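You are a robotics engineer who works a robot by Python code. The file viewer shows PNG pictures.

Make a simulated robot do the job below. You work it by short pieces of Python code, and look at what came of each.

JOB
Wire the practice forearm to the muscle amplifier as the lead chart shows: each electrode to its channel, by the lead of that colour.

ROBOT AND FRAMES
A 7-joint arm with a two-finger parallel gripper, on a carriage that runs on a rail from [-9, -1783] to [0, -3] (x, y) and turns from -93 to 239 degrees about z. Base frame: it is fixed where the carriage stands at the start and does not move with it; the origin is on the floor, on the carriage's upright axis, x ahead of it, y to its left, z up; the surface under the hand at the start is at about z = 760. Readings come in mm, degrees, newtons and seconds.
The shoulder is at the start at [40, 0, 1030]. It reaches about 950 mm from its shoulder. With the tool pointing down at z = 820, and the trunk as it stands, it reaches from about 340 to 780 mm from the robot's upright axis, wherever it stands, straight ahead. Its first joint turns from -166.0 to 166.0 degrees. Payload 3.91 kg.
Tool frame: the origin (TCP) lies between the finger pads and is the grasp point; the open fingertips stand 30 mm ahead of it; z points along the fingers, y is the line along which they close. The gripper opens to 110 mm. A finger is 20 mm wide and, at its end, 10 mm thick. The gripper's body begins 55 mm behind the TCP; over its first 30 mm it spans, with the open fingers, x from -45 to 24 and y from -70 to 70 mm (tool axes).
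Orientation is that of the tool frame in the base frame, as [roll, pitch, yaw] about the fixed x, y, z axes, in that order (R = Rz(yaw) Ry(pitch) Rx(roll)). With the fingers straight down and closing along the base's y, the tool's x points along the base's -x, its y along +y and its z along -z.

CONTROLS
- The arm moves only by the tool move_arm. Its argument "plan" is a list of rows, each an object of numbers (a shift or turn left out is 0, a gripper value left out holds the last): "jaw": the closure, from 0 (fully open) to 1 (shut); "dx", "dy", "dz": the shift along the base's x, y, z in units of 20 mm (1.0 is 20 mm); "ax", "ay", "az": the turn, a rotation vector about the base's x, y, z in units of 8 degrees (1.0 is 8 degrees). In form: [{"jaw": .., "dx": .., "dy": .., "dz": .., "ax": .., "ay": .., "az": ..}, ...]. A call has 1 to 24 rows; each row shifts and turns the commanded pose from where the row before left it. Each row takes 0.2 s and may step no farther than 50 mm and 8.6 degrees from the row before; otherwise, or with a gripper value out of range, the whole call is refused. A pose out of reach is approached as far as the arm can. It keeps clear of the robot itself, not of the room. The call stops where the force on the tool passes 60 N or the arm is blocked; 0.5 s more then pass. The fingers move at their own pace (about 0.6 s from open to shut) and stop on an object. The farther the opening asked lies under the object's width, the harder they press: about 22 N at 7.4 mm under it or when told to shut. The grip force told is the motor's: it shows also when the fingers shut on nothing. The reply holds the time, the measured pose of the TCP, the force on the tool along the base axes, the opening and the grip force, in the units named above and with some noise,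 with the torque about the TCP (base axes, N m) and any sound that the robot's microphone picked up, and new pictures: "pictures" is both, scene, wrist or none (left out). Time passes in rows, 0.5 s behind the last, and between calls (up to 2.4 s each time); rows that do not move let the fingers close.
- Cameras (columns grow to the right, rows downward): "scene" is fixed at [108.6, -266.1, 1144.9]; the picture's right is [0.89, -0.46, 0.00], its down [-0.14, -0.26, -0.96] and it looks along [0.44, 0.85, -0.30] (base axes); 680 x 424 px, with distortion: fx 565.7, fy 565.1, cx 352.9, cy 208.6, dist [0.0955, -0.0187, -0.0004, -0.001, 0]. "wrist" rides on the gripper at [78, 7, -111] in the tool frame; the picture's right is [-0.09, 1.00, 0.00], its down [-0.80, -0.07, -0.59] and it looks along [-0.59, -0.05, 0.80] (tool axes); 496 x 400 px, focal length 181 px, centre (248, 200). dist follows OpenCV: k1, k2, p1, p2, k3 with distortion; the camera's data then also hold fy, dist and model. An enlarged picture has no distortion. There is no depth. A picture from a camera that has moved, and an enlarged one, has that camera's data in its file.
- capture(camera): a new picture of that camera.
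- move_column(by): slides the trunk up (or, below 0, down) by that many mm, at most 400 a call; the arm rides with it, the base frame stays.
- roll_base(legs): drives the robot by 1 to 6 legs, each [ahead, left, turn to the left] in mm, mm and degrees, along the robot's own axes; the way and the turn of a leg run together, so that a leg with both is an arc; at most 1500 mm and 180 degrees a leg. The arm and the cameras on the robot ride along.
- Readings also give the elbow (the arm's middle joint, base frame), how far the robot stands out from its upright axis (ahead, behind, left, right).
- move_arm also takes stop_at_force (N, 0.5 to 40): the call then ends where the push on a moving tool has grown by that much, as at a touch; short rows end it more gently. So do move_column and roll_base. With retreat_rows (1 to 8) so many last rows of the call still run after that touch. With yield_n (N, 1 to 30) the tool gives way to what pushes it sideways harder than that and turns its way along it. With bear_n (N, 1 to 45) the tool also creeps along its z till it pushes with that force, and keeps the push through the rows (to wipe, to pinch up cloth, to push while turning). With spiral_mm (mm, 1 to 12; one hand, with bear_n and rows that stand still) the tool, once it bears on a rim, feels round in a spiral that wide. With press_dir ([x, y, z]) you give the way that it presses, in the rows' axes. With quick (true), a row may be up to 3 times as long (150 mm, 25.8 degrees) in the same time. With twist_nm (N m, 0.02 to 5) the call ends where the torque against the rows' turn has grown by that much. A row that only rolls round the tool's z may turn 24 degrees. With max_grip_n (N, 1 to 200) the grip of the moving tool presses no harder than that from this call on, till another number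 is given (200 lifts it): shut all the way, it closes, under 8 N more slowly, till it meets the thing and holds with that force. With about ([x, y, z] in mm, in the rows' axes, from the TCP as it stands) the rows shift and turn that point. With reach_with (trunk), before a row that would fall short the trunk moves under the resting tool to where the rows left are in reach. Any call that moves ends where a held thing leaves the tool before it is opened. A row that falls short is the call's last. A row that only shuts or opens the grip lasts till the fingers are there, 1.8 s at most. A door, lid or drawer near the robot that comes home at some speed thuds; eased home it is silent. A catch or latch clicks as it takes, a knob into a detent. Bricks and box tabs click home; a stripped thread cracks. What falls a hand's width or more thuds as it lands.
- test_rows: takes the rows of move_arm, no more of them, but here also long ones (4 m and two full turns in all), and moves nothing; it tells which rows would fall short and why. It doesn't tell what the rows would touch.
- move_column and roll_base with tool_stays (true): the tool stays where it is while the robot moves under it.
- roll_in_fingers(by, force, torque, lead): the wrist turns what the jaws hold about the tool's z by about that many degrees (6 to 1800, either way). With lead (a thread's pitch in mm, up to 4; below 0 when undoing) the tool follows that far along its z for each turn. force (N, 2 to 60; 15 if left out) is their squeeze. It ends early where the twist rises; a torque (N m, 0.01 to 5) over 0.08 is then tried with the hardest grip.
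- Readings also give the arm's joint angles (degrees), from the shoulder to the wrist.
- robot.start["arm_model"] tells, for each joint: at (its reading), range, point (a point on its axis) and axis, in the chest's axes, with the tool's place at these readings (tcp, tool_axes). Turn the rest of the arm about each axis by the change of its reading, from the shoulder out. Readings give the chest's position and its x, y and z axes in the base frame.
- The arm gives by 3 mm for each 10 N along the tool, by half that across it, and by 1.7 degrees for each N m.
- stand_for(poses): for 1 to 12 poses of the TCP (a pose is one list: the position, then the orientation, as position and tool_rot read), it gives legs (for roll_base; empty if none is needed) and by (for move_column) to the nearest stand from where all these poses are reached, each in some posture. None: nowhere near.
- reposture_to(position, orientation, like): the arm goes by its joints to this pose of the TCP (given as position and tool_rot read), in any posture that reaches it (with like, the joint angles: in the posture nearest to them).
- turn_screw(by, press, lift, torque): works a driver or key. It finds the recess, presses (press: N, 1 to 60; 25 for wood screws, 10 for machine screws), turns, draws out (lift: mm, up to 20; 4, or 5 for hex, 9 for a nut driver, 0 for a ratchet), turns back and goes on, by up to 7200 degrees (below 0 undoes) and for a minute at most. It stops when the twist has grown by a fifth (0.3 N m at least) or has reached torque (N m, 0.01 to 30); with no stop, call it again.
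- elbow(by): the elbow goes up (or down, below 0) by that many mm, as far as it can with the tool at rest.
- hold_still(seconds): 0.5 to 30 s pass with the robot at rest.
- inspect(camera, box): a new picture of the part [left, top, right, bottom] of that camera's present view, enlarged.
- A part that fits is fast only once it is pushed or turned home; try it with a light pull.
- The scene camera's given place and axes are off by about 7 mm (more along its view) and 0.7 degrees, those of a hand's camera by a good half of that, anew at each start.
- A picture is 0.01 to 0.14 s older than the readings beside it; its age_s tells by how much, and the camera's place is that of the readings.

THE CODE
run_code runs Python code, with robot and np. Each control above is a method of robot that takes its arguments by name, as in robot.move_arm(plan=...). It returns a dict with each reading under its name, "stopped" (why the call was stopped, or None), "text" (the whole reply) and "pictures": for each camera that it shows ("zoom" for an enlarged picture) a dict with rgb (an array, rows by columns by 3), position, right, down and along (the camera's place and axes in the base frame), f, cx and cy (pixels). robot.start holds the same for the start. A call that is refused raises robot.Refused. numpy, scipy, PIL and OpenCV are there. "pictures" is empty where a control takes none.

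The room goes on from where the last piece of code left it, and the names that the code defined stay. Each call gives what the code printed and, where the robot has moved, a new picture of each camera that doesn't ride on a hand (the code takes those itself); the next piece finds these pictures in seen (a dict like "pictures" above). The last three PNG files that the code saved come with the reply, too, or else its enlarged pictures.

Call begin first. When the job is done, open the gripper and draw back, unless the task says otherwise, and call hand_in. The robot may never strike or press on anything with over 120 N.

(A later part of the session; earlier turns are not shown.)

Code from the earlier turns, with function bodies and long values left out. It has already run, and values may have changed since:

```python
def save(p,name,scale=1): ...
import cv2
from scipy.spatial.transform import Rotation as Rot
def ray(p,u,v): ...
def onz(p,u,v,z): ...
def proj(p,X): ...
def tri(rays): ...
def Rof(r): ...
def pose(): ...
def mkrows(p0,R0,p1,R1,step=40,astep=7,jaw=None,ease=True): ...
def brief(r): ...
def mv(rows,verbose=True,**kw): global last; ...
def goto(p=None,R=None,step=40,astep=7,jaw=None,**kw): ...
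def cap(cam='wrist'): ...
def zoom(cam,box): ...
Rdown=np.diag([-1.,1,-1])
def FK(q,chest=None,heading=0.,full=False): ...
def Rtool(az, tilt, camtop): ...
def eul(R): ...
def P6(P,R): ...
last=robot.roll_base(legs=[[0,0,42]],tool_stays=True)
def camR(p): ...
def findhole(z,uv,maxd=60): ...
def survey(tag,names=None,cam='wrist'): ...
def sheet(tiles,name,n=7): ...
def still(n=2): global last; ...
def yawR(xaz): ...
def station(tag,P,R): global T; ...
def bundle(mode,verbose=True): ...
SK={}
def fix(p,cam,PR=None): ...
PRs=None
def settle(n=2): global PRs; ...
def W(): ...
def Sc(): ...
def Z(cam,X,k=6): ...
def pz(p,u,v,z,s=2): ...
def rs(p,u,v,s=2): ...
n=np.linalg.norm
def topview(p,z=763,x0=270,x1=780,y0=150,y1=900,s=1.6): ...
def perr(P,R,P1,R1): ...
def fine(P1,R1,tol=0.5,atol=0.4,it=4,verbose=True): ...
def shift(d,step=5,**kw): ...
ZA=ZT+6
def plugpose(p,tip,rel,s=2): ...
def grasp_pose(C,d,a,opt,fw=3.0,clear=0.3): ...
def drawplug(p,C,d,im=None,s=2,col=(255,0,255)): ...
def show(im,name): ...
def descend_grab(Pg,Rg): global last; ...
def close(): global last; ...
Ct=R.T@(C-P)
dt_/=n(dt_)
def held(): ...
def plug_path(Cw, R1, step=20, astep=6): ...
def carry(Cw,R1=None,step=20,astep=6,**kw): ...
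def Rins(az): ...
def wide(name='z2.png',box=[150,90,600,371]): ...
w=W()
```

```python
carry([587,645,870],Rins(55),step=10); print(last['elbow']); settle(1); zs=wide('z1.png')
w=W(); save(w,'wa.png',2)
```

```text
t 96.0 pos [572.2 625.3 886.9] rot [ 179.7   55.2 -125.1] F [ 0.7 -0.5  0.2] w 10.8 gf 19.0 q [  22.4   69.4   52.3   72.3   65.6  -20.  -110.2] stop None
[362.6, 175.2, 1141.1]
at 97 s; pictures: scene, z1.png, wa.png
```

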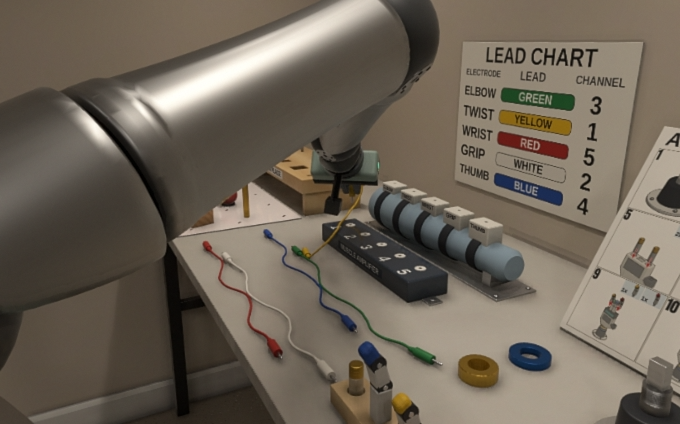

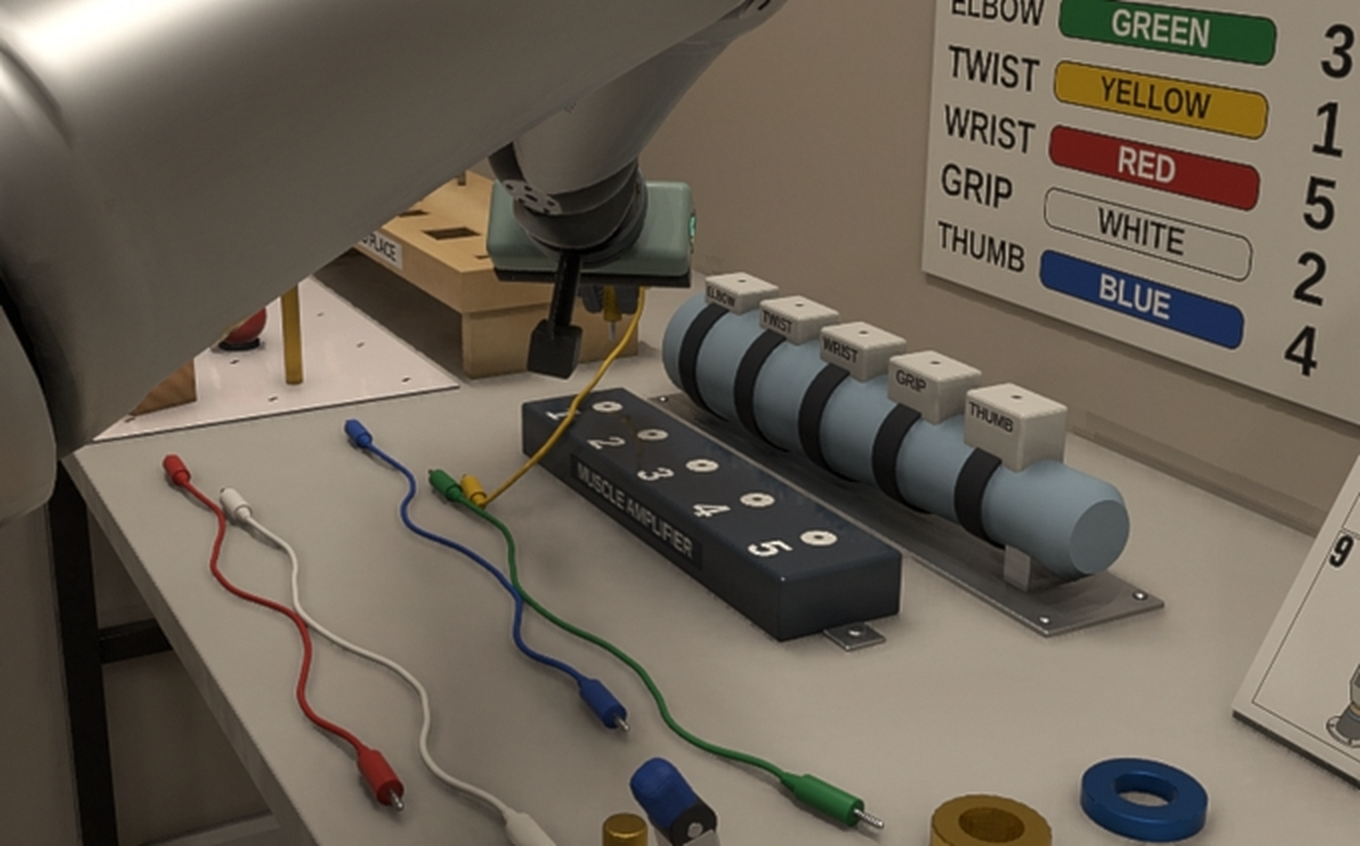

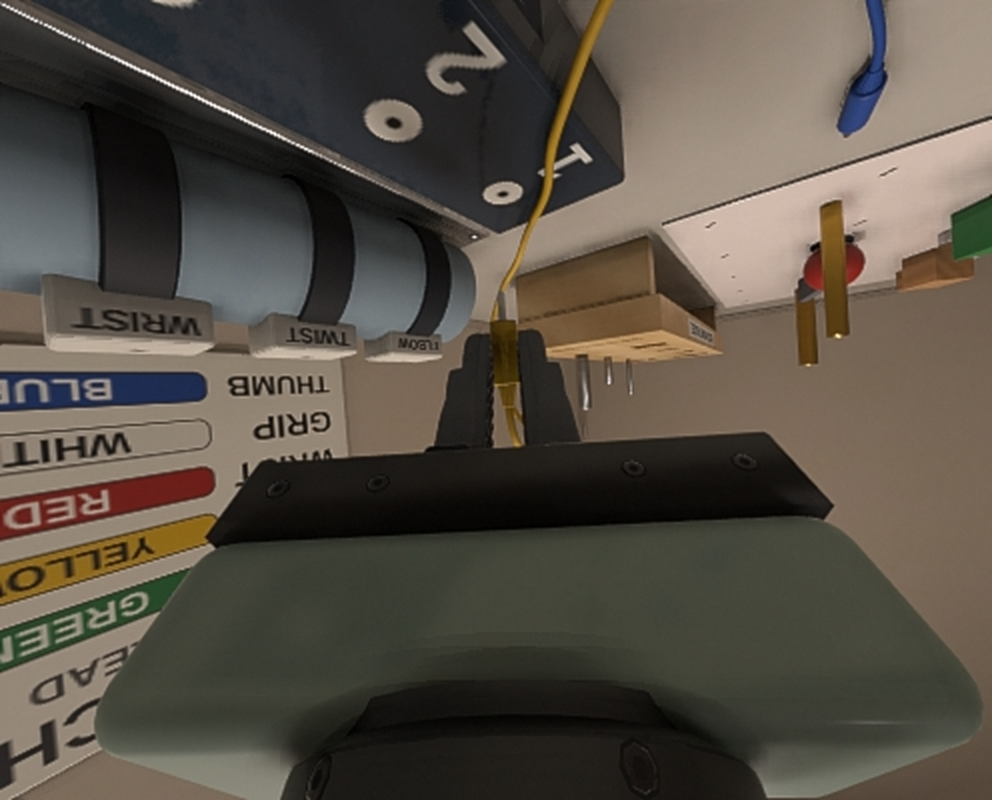

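```python
def tipnow():
    P,R=PRs; return P+R@(Ct+28*dt_)
def align(S,h,az,it=4,tol=0.5):
    R1=Rins(az); tgt=np.array(S)+[0,0,h]
    for i in range(it+1):
        P,R=settle(1); e=tgt-tipnow(); ang=np.degrees(np.arccos(np.clip(-(R@dt_)[2],-1,1)))
        if (n(e[:2])<tol and abs(e[2])<1.5 and ang<0.7) or i==it: break
        P1=tgt-R1@(Ct+28*dt_)
        if i>0 and ang<0.7: mv(mkrows(P,R,P+e*0.6,R,step=3),verbose=False)
        else: mv(mkrows(P,R,P1,R1,step=3,astep=2),verbose=False)
    print('align',i,'err',e,'lean',round(ang,2),'F',np.array(last['mean force']),'q',np.array(last['joint angles']))
def look(S,k=6):
    C_,d_=held(); out=[]
    for cam,nm in (('wrist','z1.png'),('scene','z2.png')):
        z=Z(cam,C_+12*d_,k if cam=='scene' else 5); im=drawplug(z,C_,d_)
        uv=(proj(z,S)+0.5)*2-0.5; cv2.drawMarker(im,(int(uv[0]),int(uv[1])),(0,255,0),cv2.MARKER_CROSS,24,1)
        show(im,nm); out.append(z)
    return out
S=SK['1']
carry(S+[3,-18,34],Rins(55),step=6,stop_at_force=6)
carry(S+[0,0,33],Rins(55),step=4,stop_at_force=6)
align(S,4,55); zw,zs=look(S); wide('z3.png')
```

```text
t 99.0 pos [576.7 617.4 846.1] rot [-179.4   55.2 -124.6] F [ 0.6 -0.1 -0.2] w 10.8 gf 19.1 q [  23.8   74.1   53.7   72.4   55.7  -20.8 -105. ] stop None
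t 100.4 pos [573.  632.9 844.3] rot [ 179.9   54.5 -125.2] F [-0.2  0.4 -0.1] w 10.8 gf 18.9 q [  21.3   74.8   53.3   69.4   60.8  -20.8 -109. ] stop None
align 4 err [-0.07 -0.55 -1.22] lean 0.25 F [0.17 0.04 0.09] q [  21.3   75.3   53.6   69.    59.3  -20.7 -108. ]
at 105 s; pictures: scene, z1.png, z2.png, z3.png
```

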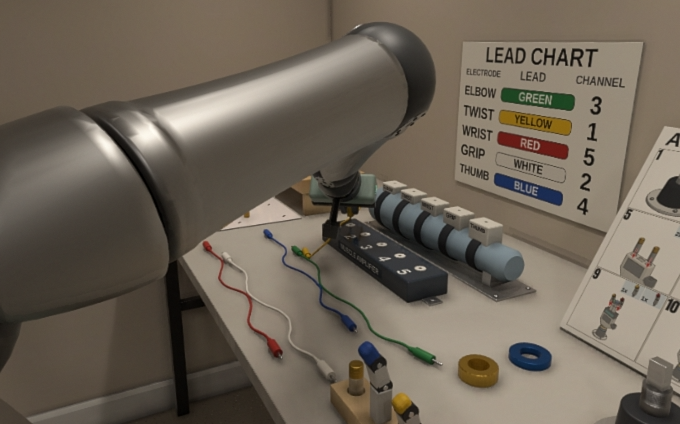

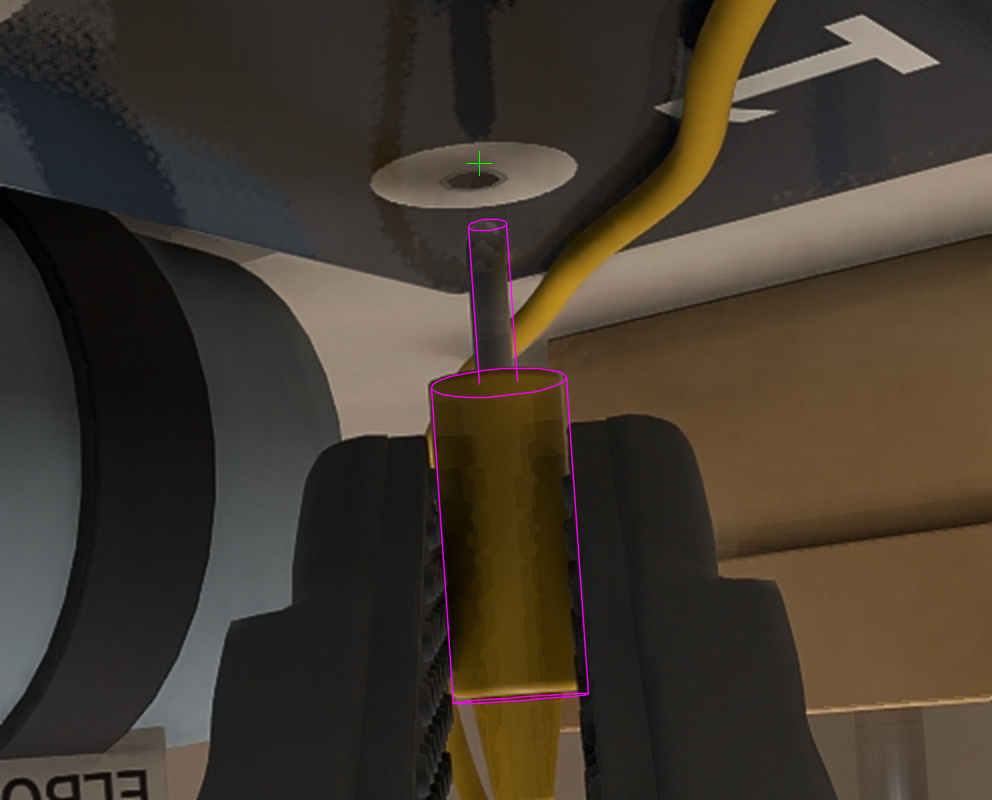

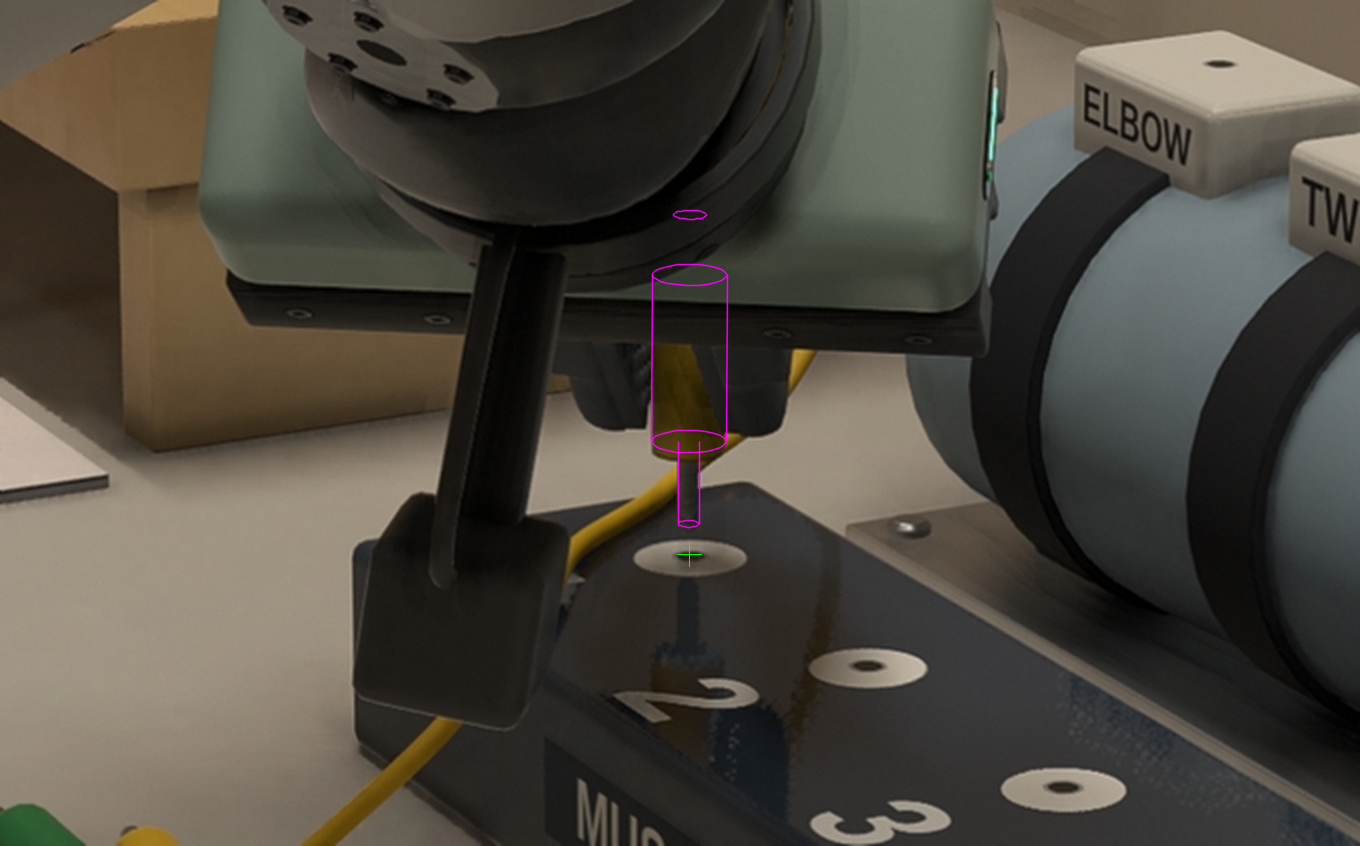

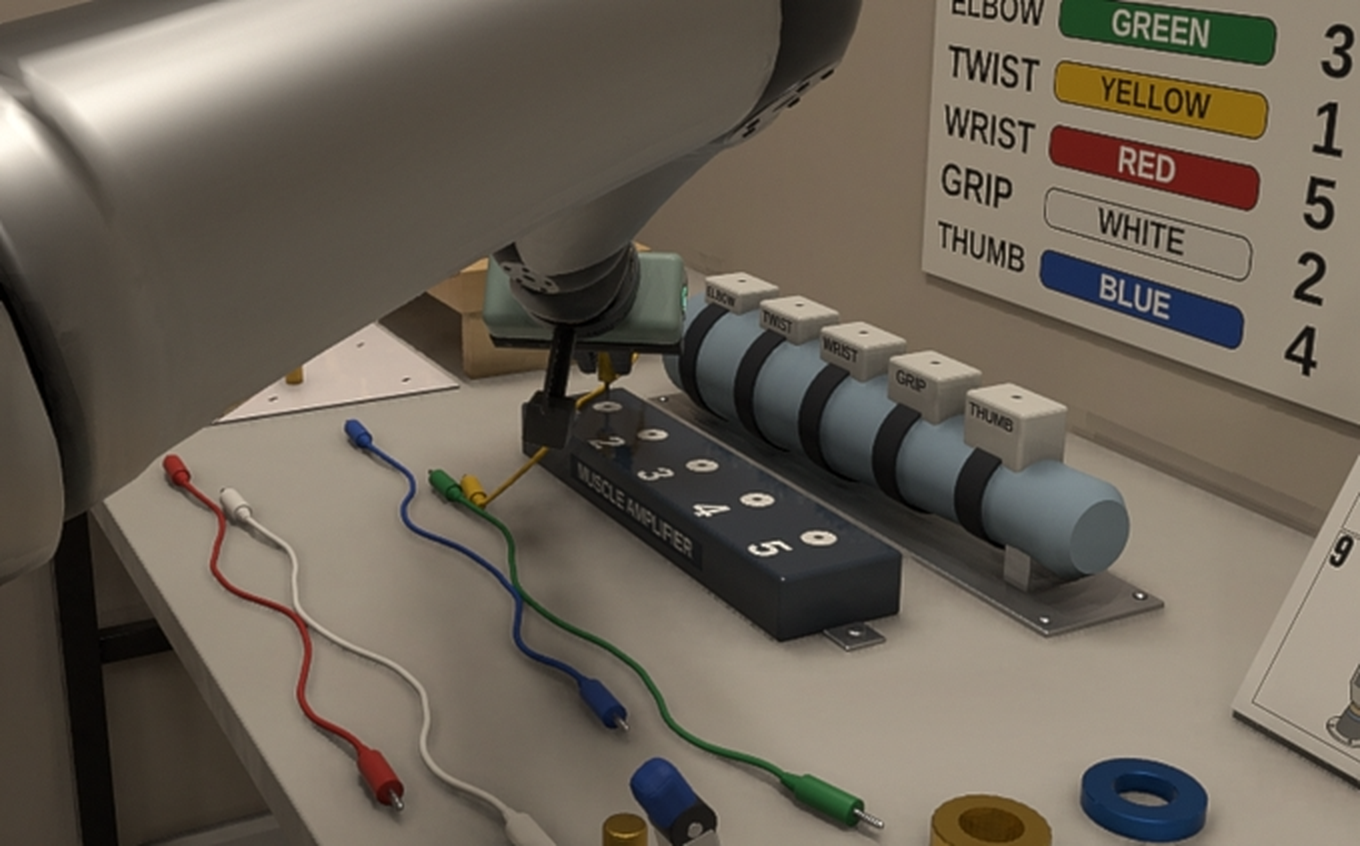

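```python
def down(dz,f,step=1.0,lat=(0,0,0),**kw):
    global last
    P,R=pose(); rows=mkrows(P,R,P+np.array([0,0,-dz])+np.array(lat),R,step=step)[:24]
    last=robot.move_arm(plan=rows,stop_at_force=f,**kw); t=last['text']; st=last['stopped']; F0=np.array(last['ft_force'])
    snd=[l for l in t.split('\n') if 'sound' in l or 'click' in l or 'hear' in l]
    settle(1); print('down: tip-S',tipnow()-S,'F',F0,np.array(last['mean force']),'T',last['ft_torque'],'w',last['grip_width'],'stop',(st or '')[:40],snd)
down(3,4,lat=-0.6*PRs[1][:,1])
down(6,4)
zw,zs=look(S)
```

```text
down: tip-S [-0.27  0.19  1.08] F [0.4 0.1 0.2] [ 0.    0.14 -0.46] T [0.02, 0.01, 0.0] w 10.8 stop  []
down: tip-S [ 0.4  -0.8  -4.88] F [-0.4 -0.8  2.4] [-0.18 -0.2   2.76] T [0.02, -0.06, 0.0] w 10.8 stop  []
at 108 s; pictures: scene, z1.png, z2.png
```

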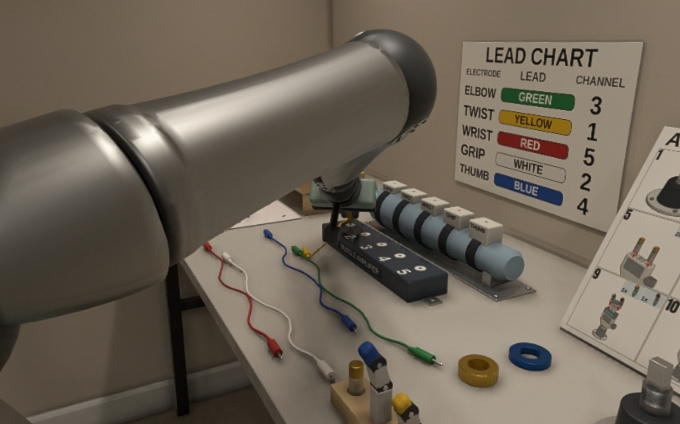

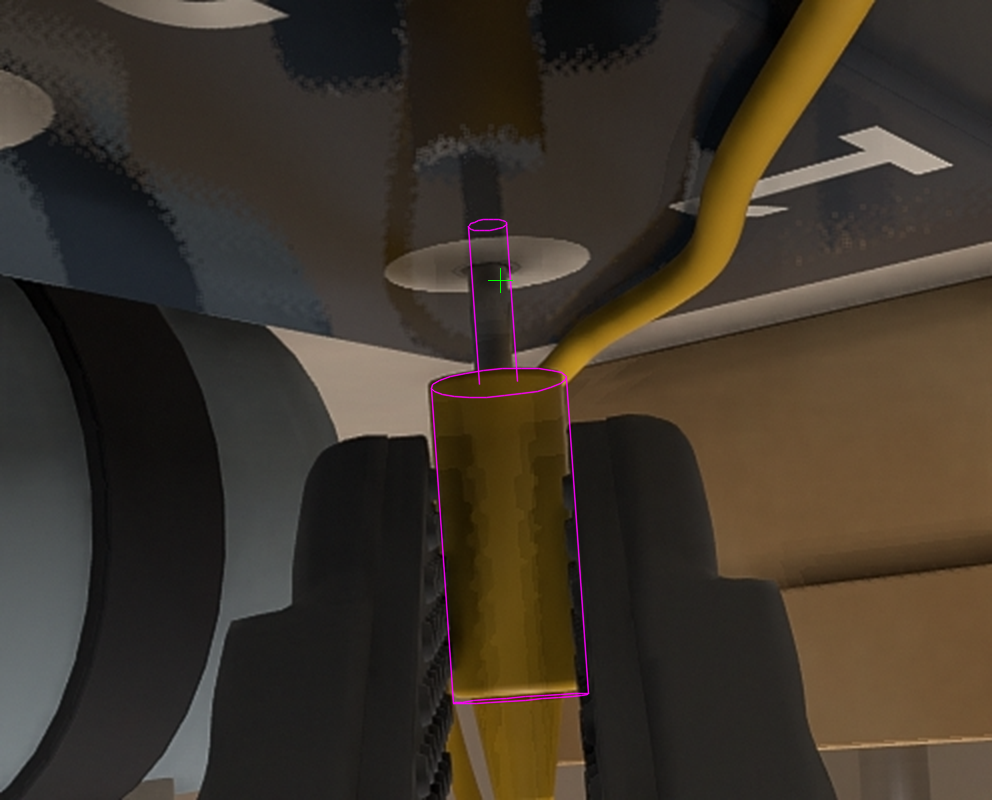

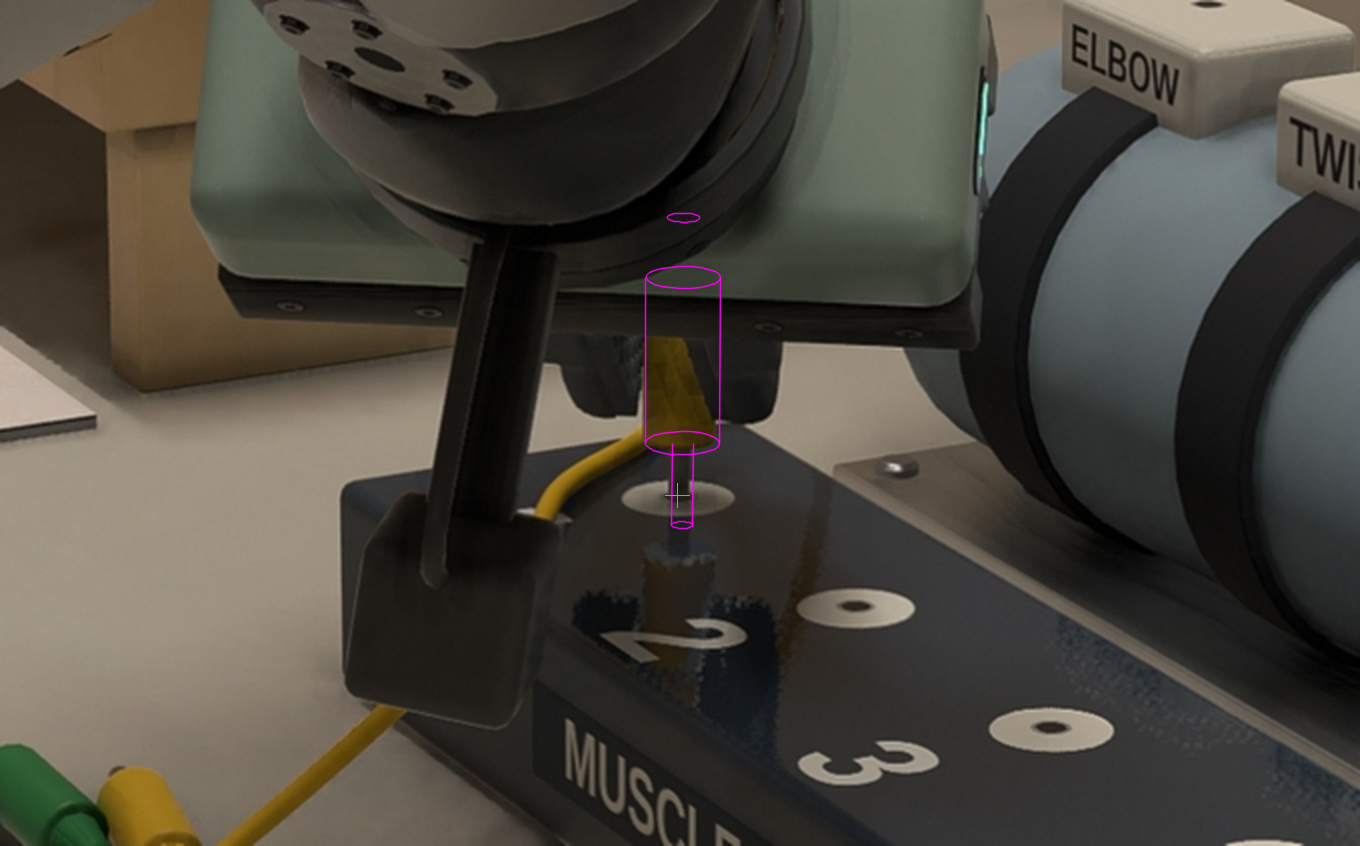

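```python
for i in range(5):
    down(3,10)
    if last['mean force'][2]>11 or (tipnow()-S)[2]<-15.5: break
print(last['text'])
zw,zs=look(S)
```

```text
down: tip-S [ 1.49  0.95 -6.79] F [-0.5 -0.3  2.2] [-0.17  0.02  3.07] T [0.08, -0.03, 0.0] w 10.8 stop  []
down: tip-S [ 0.57 -0.44 -8.35] F [-0.5 -0.4  7.1] [-0.74  0.14  6.79] T [0.13, -0.09, 0.06] w 10.8 stop  []
down: tip-S [  0.58  -0.75 -12.51] F [-1.1 -0.2  6.7] [-0.32 -0.38  7.37] T [0.13, -0.1, 0.03] w 10.8 stop  []
down: tip-S [  0.45   0.1  -12.91] F [-1.9 -2.9  9.3] [-2.22 -3.22  8.63] T [0.14, -0.08, -0.03] w 10.8 stop  []
down: tip-S [  0.49   0.26 -12.98] F [-3.2 -4.6 15. ] [-3.16 -3.75 14.36] T [0.21, -0.13, 0.01] w 10.8 stop  []
time_s: 115.1
position: [572.9, 634.2, 826.5]
tool_rot: [179.5, 55.8, -125.4]
ft_force: [-2.9, -3.8, 14.3]
mean force: [-3.16, -3.75, 14.36]
ft_torque: [0.21, -0.13, 0.01]
grip_width: 10.8
gripper_force: 19.3
joint angles: [21.7, 77.9, 54.4, 68.6, 53.0, -20.8, -104.1]
elbow: [376.7, 182.6, 1089.8]
trunk travel left (down, up): [-475.0, 115.0]
robot x, y, heading: [-0.2, 3.7, 41.3]
stands out: [882.0, 1411.0, 281.0, 1568.0]
chest position: [-0.9, -1.5, 1029.6]
chest axes: [[0.7511, 0.6602, 0.0013], [-0.6602, 0.7511, 0.0002], [-0.0009, -0.001, 1.0]]
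at 115 s; pictures: scene, z1.png, z2.png
```

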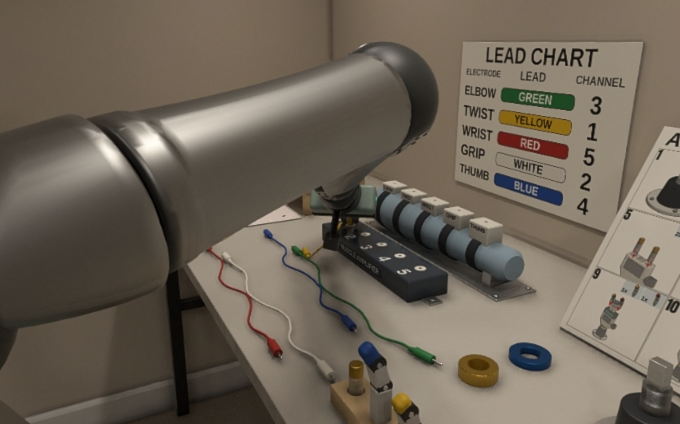

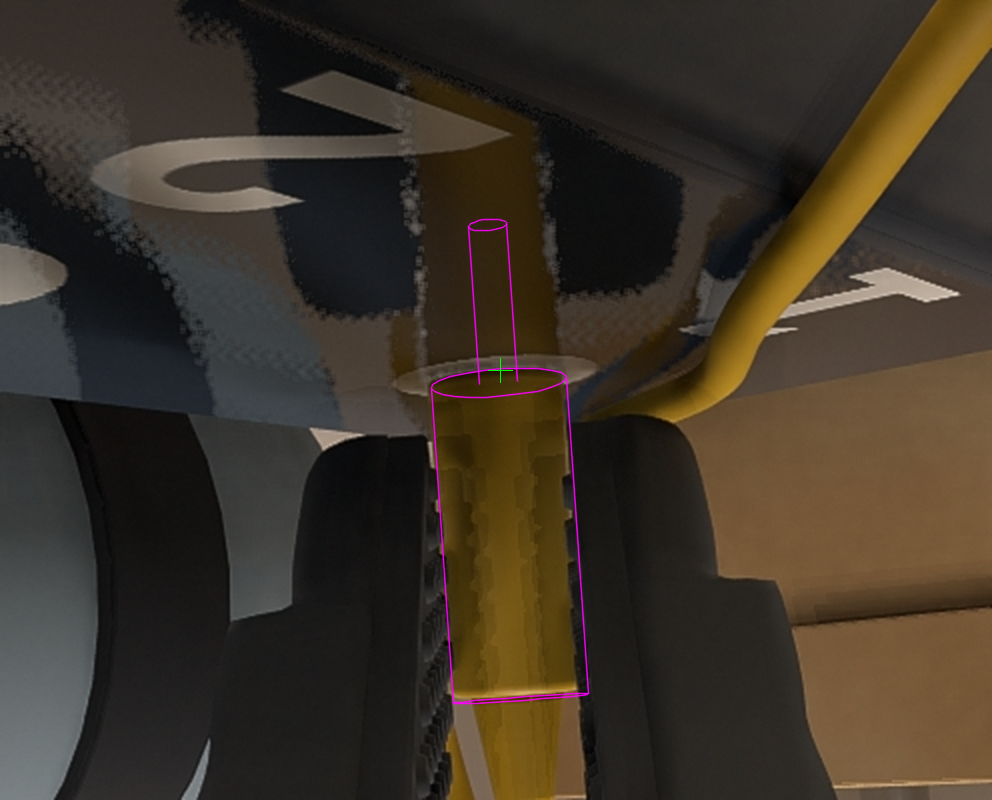

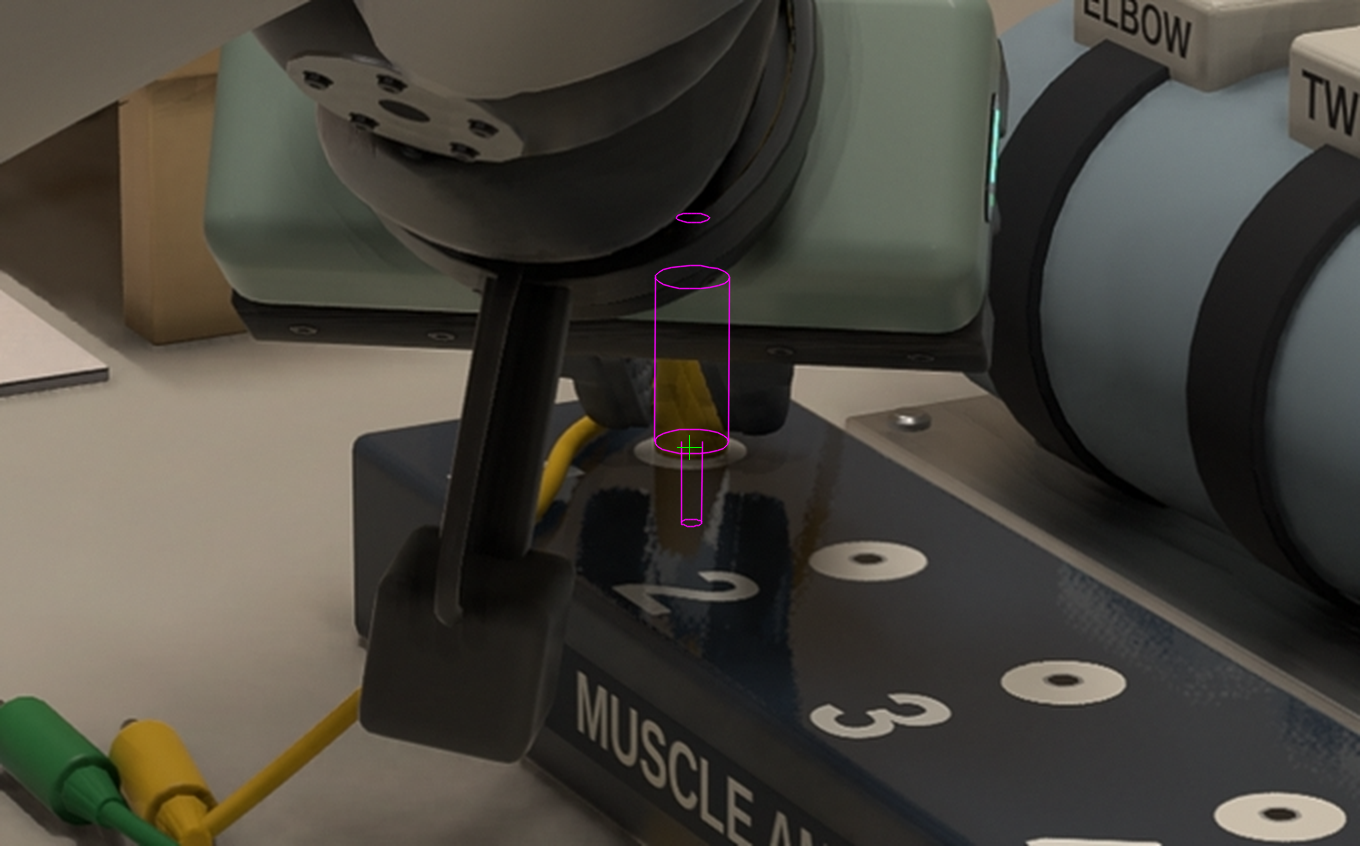

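```python
def nudge(d,tag=''):
    global last
    d=np.array(d,float); last=robot.move_arm(plan=[dict(dx=float(d[0]/40),dy=float(d[1]/40),dz=float(d[2]/40))]*2); settle(1)
    print(tag,'tip-S',tipnow()-S,'F',np.array(last['mean force']))
def ease(target=1.0,it=8,gain=0.17):
    for i in range(it):
        F=np.array(last['mean force'])-[0,0,target]
        if abs(F[2])<1.0 and n(F[:2])<1.5: break
        nudge(np.clip(F*gain,-2.5,2.5),'ease')
ease(-1.5)
```

```text
ease tip-S [  0.55   0.14 -12.88] F [-0.67 -1.14  9.86]
ease tip-S [  0.27  -0.04 -12.95] F [-0.28 -0.19  4.55]
ease tip-S [  0.27  -0.14 -12.95] F [-0.19 -0.1   4.74]
ease tip-S [  0.23  -0.1  -12.99] F [0.34 0.09 2.92]
ease tip-S [  0.14  -0.23 -12.98] F [0.01 0.1  0.72]
ease tip-S [  0.09  -0.29 -13.02] F [-0.5  -0.22  0.08]
ease tip-S [  0.09  -0.29 -12.92] F [ 0.41  0.21 -2.7 ]
ease tip-S [  0.19  -0.36 -13.02] F [-0.59 -0.22 -1.39]
at 123 s; pictures: scene
```

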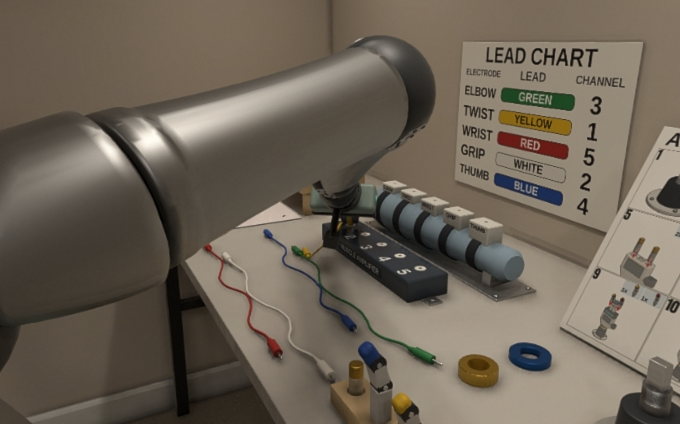

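```python
ease(1.5,it=3)
def release(back=45,jaw=0.8):
    global last
    last=robot.move_arm(plan=[dict(jaw=jaw),dict(jaw=jaw)]); 
    P,R=pose(); goto(P-back*R[:,2],R,step=5,stop_at_force=5)
release()
shift([-30,-40,70],step=15); settle(1)
zs=wide(); 
za=Z('wrist',S+[0,0,15],4); show(drawplug(za,S+[0,0,14],np.array([0,0,-1.])),'z1.png')
w=W(); save(w,'wa.png',2)
```

```text
ease tip-S [ -0.13  -0.55 -12.98] F [ 0.44 -0.29 -0.12]
ease tip-S [ -0.06  -0.6  -12.98] F [ 0.38 -0.38 -0.19]
ease tip-S [ -0.06  -0.7  -12.98] F [ 0.4  -0.59 -0.25]
t 129.8 pos [550.9 603.9 852.3] rot [ 179.8   55.1 -125.3] F [0.1 0.3 0.3] w 21.4 gf 0.2 q [ 27.5  73.2  57.5  80.4  49.3 -25.2 -99.6] stop None
t 131.4 pos [520.6 563.  921.2] rot [ 179.6   55.1 -125.4] F [ 0.3  0.1 -0.6] w 21.4 gf 0.0 q [ 34.6  63.1  61.6  93.7  52.9 -28.1 -97.7] stop None
at 132 s; pictures: scene, z2.png, z1.png, wa.png
```

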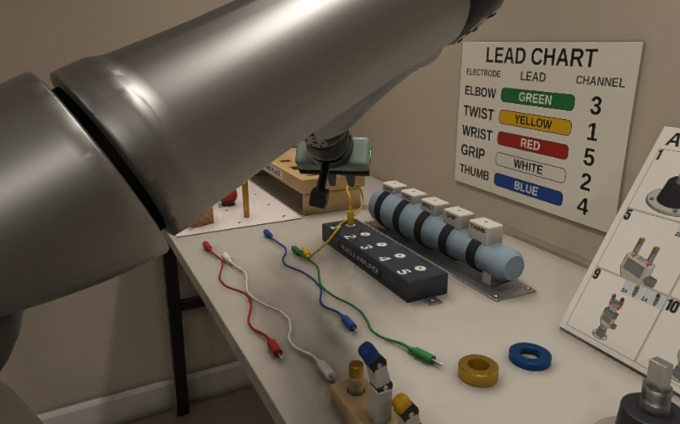

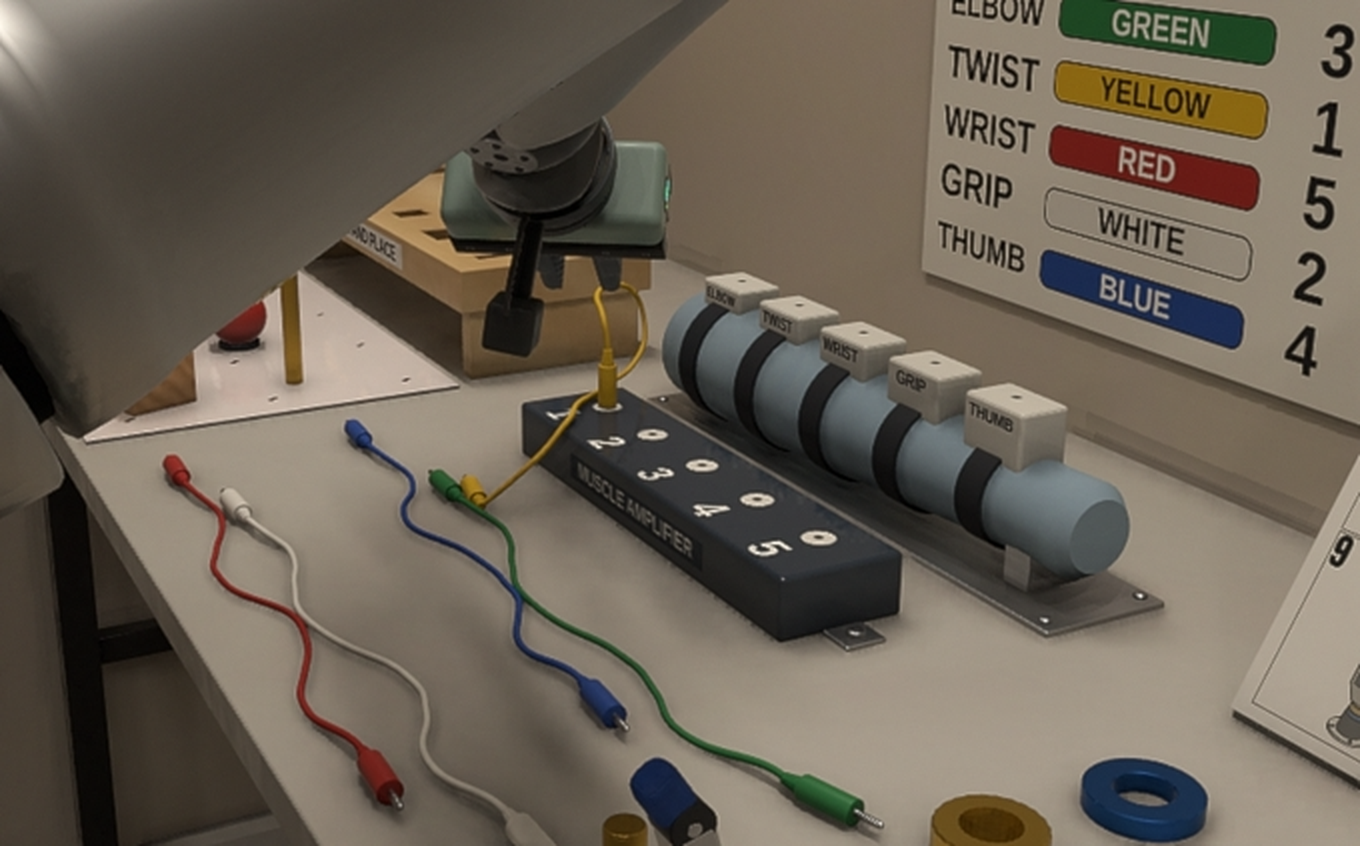

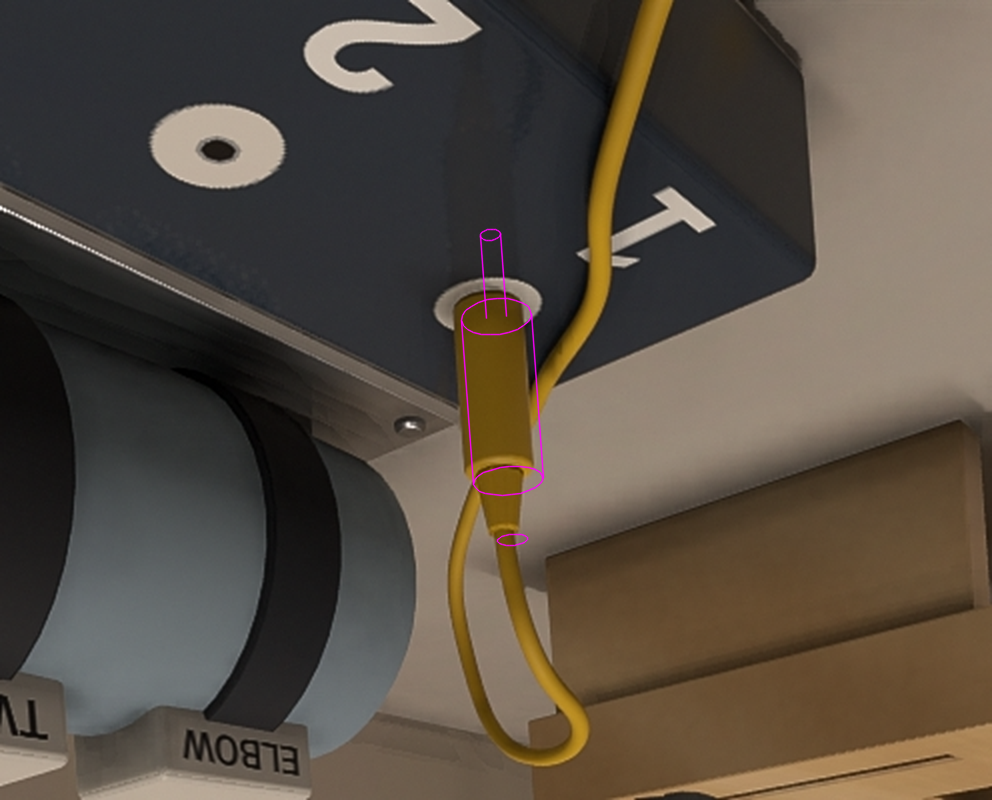

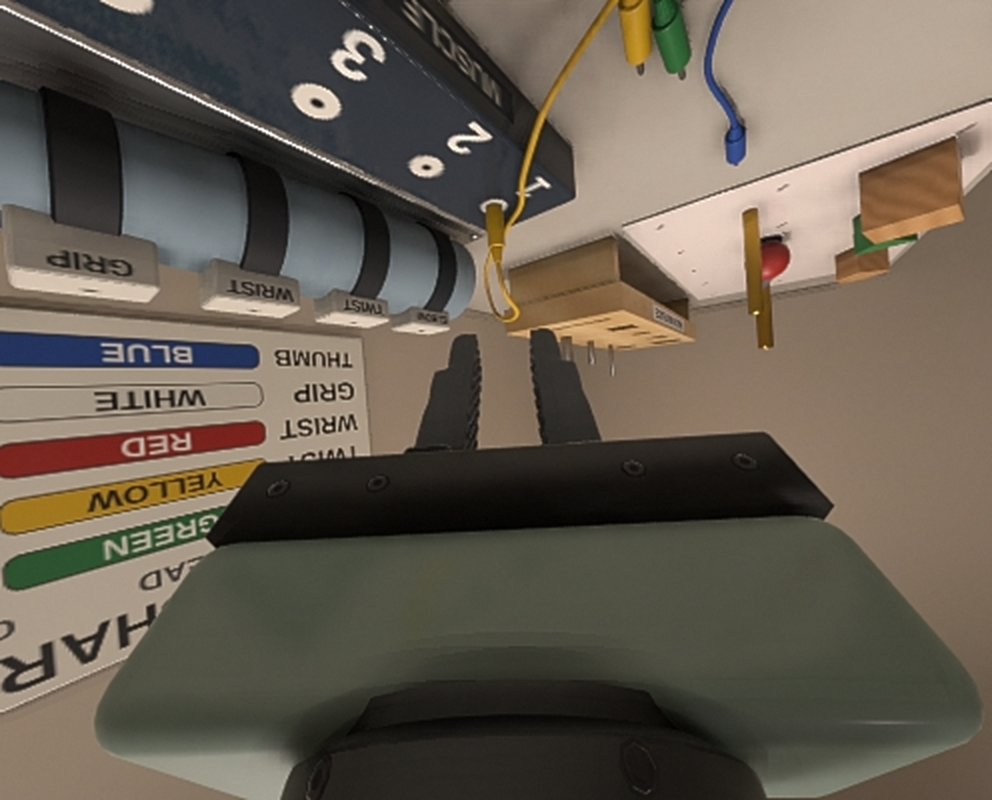

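```python
def home(P=[450,420,1030],R=None,like=[-4.1,31.3,-4.7,80.7,2.5,67.8,41.0]):
    global last
    R=Rdown if R is None else R
    last=robot.reposture_to(position=[float(x) for x in P],orientation=[float(x) for x in eul(R)],like=like); brief(last)
shift([-10,-20,100],step=25)
home()
def overview(P=[530,520,990],name='top.png'):
    goto(P,Rdown); settle(1); w=W(); show(topview(w,y0=150),name); return w
w=overview([470,480,1000])
C,d=np.array([353,266,ZA]),np.array([0,-1.,0])
Pg,Rg=grasp_pose(C,d,35,1)
goto(Pg+[0,30,150],Rg,jaw=0.77); goto(Pg+[0,5,35],Rg,step=15); settle(1); print(last['elbow'])
za=Z('wrist',C,4); show(drawplug(za,C,d),'z1.png')
```

```text
t 133.3 pos [ 510.6  545.5 1022. ] rot [ 179.6   55.  -125.4] F [-0.1 -0.8 -0.3] w 21.4 gf 0.1 q [  37.3   48.9   62.    95.8   74.6  -23.4 -109.1] stop None
t 136.8 pos [ 450.4  420.2 1029.7] rot [-180.    0.  180.] F [ 0.7  0.6 -0.4] w 21.4 gf 0.1 q [-5.2 31.1 -4.9 81.3  2.7 67.7 41.4] stop None
t 138.2 pos [ 469.3  478.6 1001.2] rot [-180.    0.  180.] F [0.4 0.  0.4] w 21.4 gf 0.1 q [-7.  41.2 -4.4 68.4  3.1 70.4 44. ] stop None
t 142.6 pos [353.6 313.8 940.1] rot [179.8 -35.  -89.8] F [ 0.5 -0.6  0.3] w 25.5 gf 0.1 q [ -4.2  32.3   7.6 102.3 -24.9  76.8 -24.5] stop None
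t 144.6 pos [353.9 284.7 826.2] rot [179.8 -35.  -89.8] F [ 0.3 -0.8  0.4] w 25.5 gf 0.1 q [ -3.8  42.3   5.1 108.  -28.8  61.8 -19.2] stop None
[227.3, 227.6, 1286.3]
at 145 s; pictures: scene, top.png, z1.png
```

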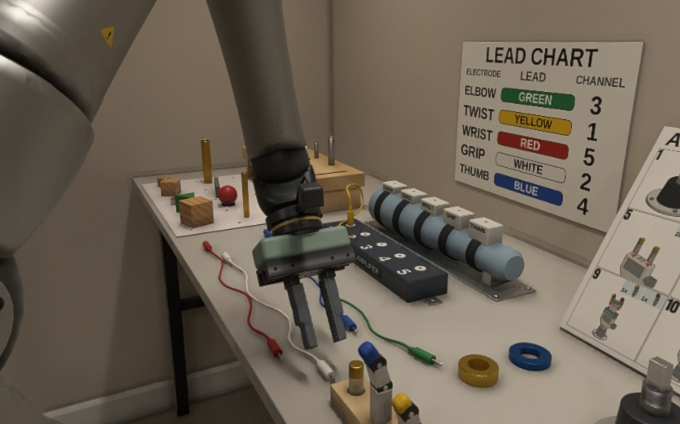

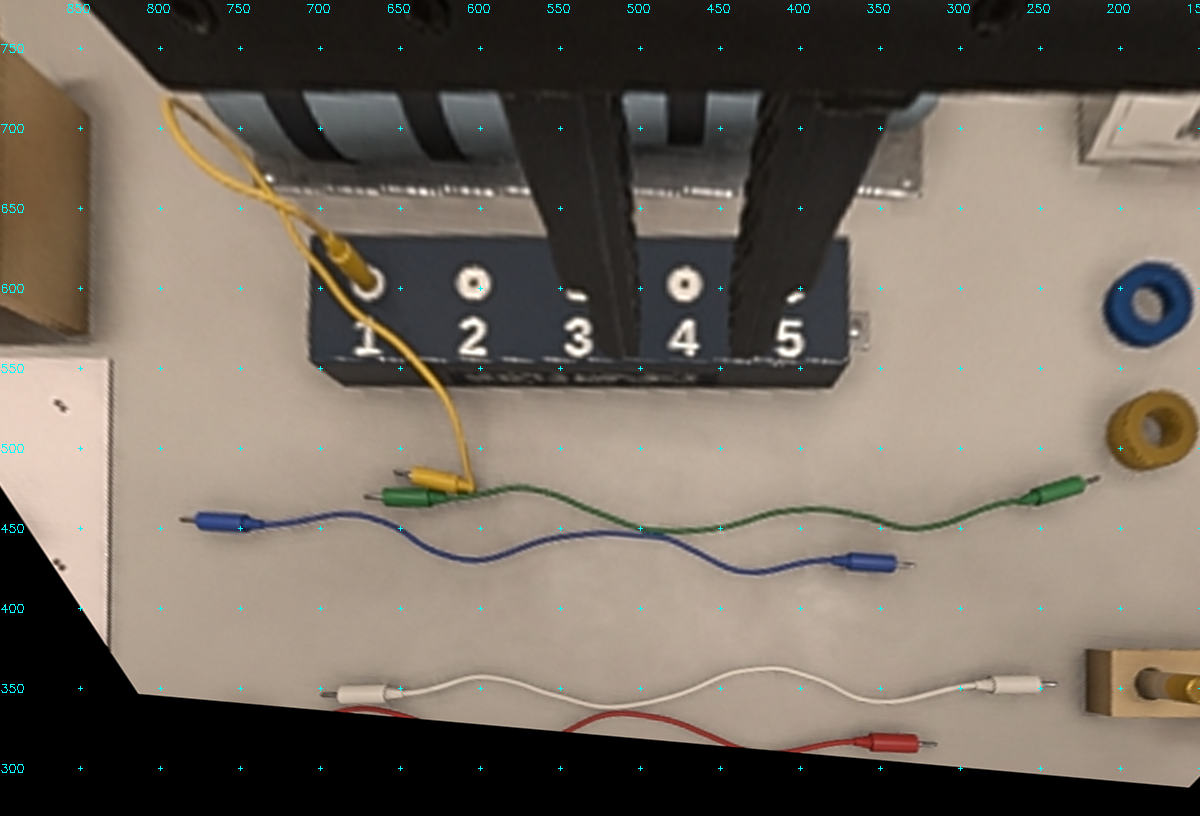

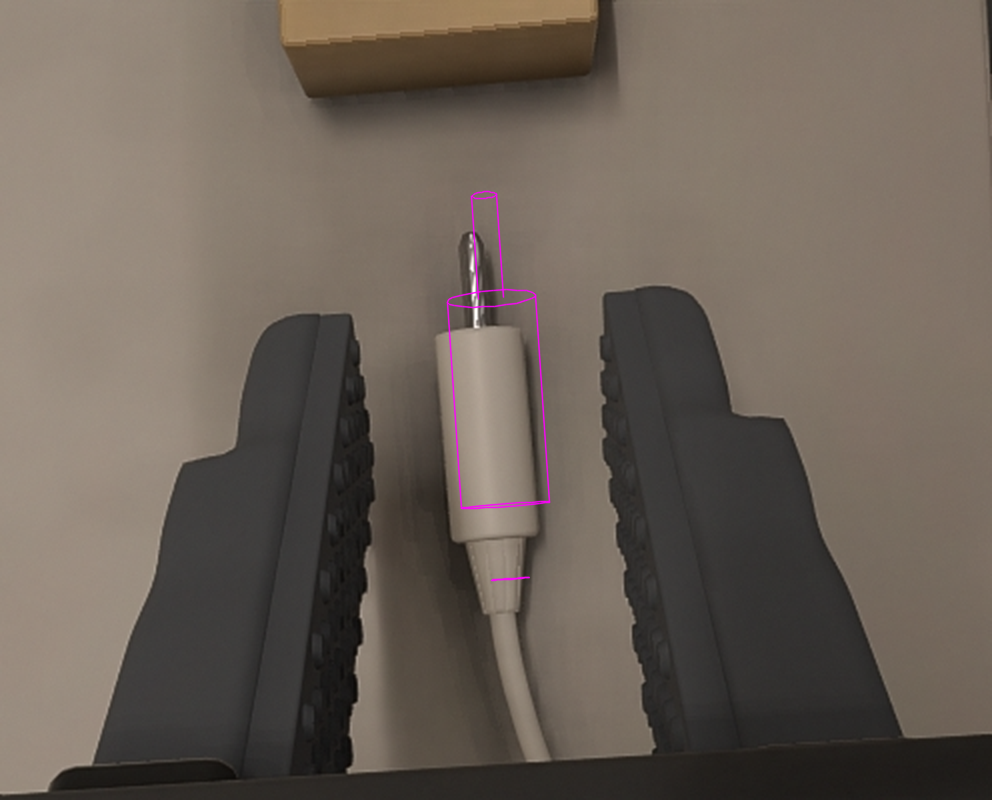

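```python
def grab(C,d,a,opt,fw=3.0):
    global Ct,dt_
    Pg,Rg=grasp_pose(C,d,a,opt,fw)
    P,R=pose(); goto(Pg+[0,0,max(15,min(30,P[2]-Pg[2]))],Rg,step=8,astep=4)
    descend_grab(Pg,Rg); close(); P,R=settle(1)
    Ct=R.T@(C-P); print('plug in hand',Ct); Ct[1]=0; dt_=R.T@d; dt_[1]=0; dt_/=n(dt_); print(dt_)
def checkhold():
    settle(1)
    za=Z('wrist',held()[0],5); show(drawplug(za,*held()),'z1.png')
    zs=Z('scene',held()[0],6); show(drawplug(zs,*held()),'z2.png'); return za,zs
C,d=plugpose(za,(470,231),(502,613)); print(C,d)
grab(C,d,35,1)
shift([8,0,30],step=6); za,zs=checkhold()
```

```text
len 51.904722592385525
[354.78 270.68 766.2 ] [ 0.02 -1.    0.  ]
t 145.7 pos [352.9 284.4 820.5] rot [-179.6  -35.4  -89.7] F [0.3 0.3 0. ] w 25.5 gf 0.0 q [ -4.3  42.9   4.8 107.9 -29.5  61.3 -18.7] stop None
t 147.0 pos [355.9 283.9 796.4] rot [-179.7  -34.9  -89.4] F [ 0.  -0.4  0.4] w 25.5 gf 0.1 q [ -4.4  45.8   4.4 107.5 -30.2  58.6 -18. ] stop None
touch [-1.47 -0.39 -0.71] stopped in row 11: the force on the tool changed by as much as was asked; the commanded pose now lies on the row's line, as far along as the tool got
rest [-1.47 -0.49 -0.71] [0.0, 0.16, 0.24] [-0.39 -0.25 -0.47]
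t 151.9 pos [353.1 284.4 790.1] rot [179.6 -34.6 -88.5] F [-0.3 -0.2  0.4] w 10.7 gf 20.4 q [ -4.4  46.4   4.6 107.5 -30.3  57.9 -18.1] stop None
plug in hand [-2.25 -1.51 27.48]
[0.82 0.   0.57]
t 154.0 pos [361.4 285.3 821. ] rot [179.6 -34.6 -88.5] F [-0.3 -0.3 -1.6] w 10.7 gf 21.1 q [ -3.5  43.2   4.9 107.  -29.5  61.1 -20.5] stop None
at 155 s; pictures: scene, z1.png, z2.png
```

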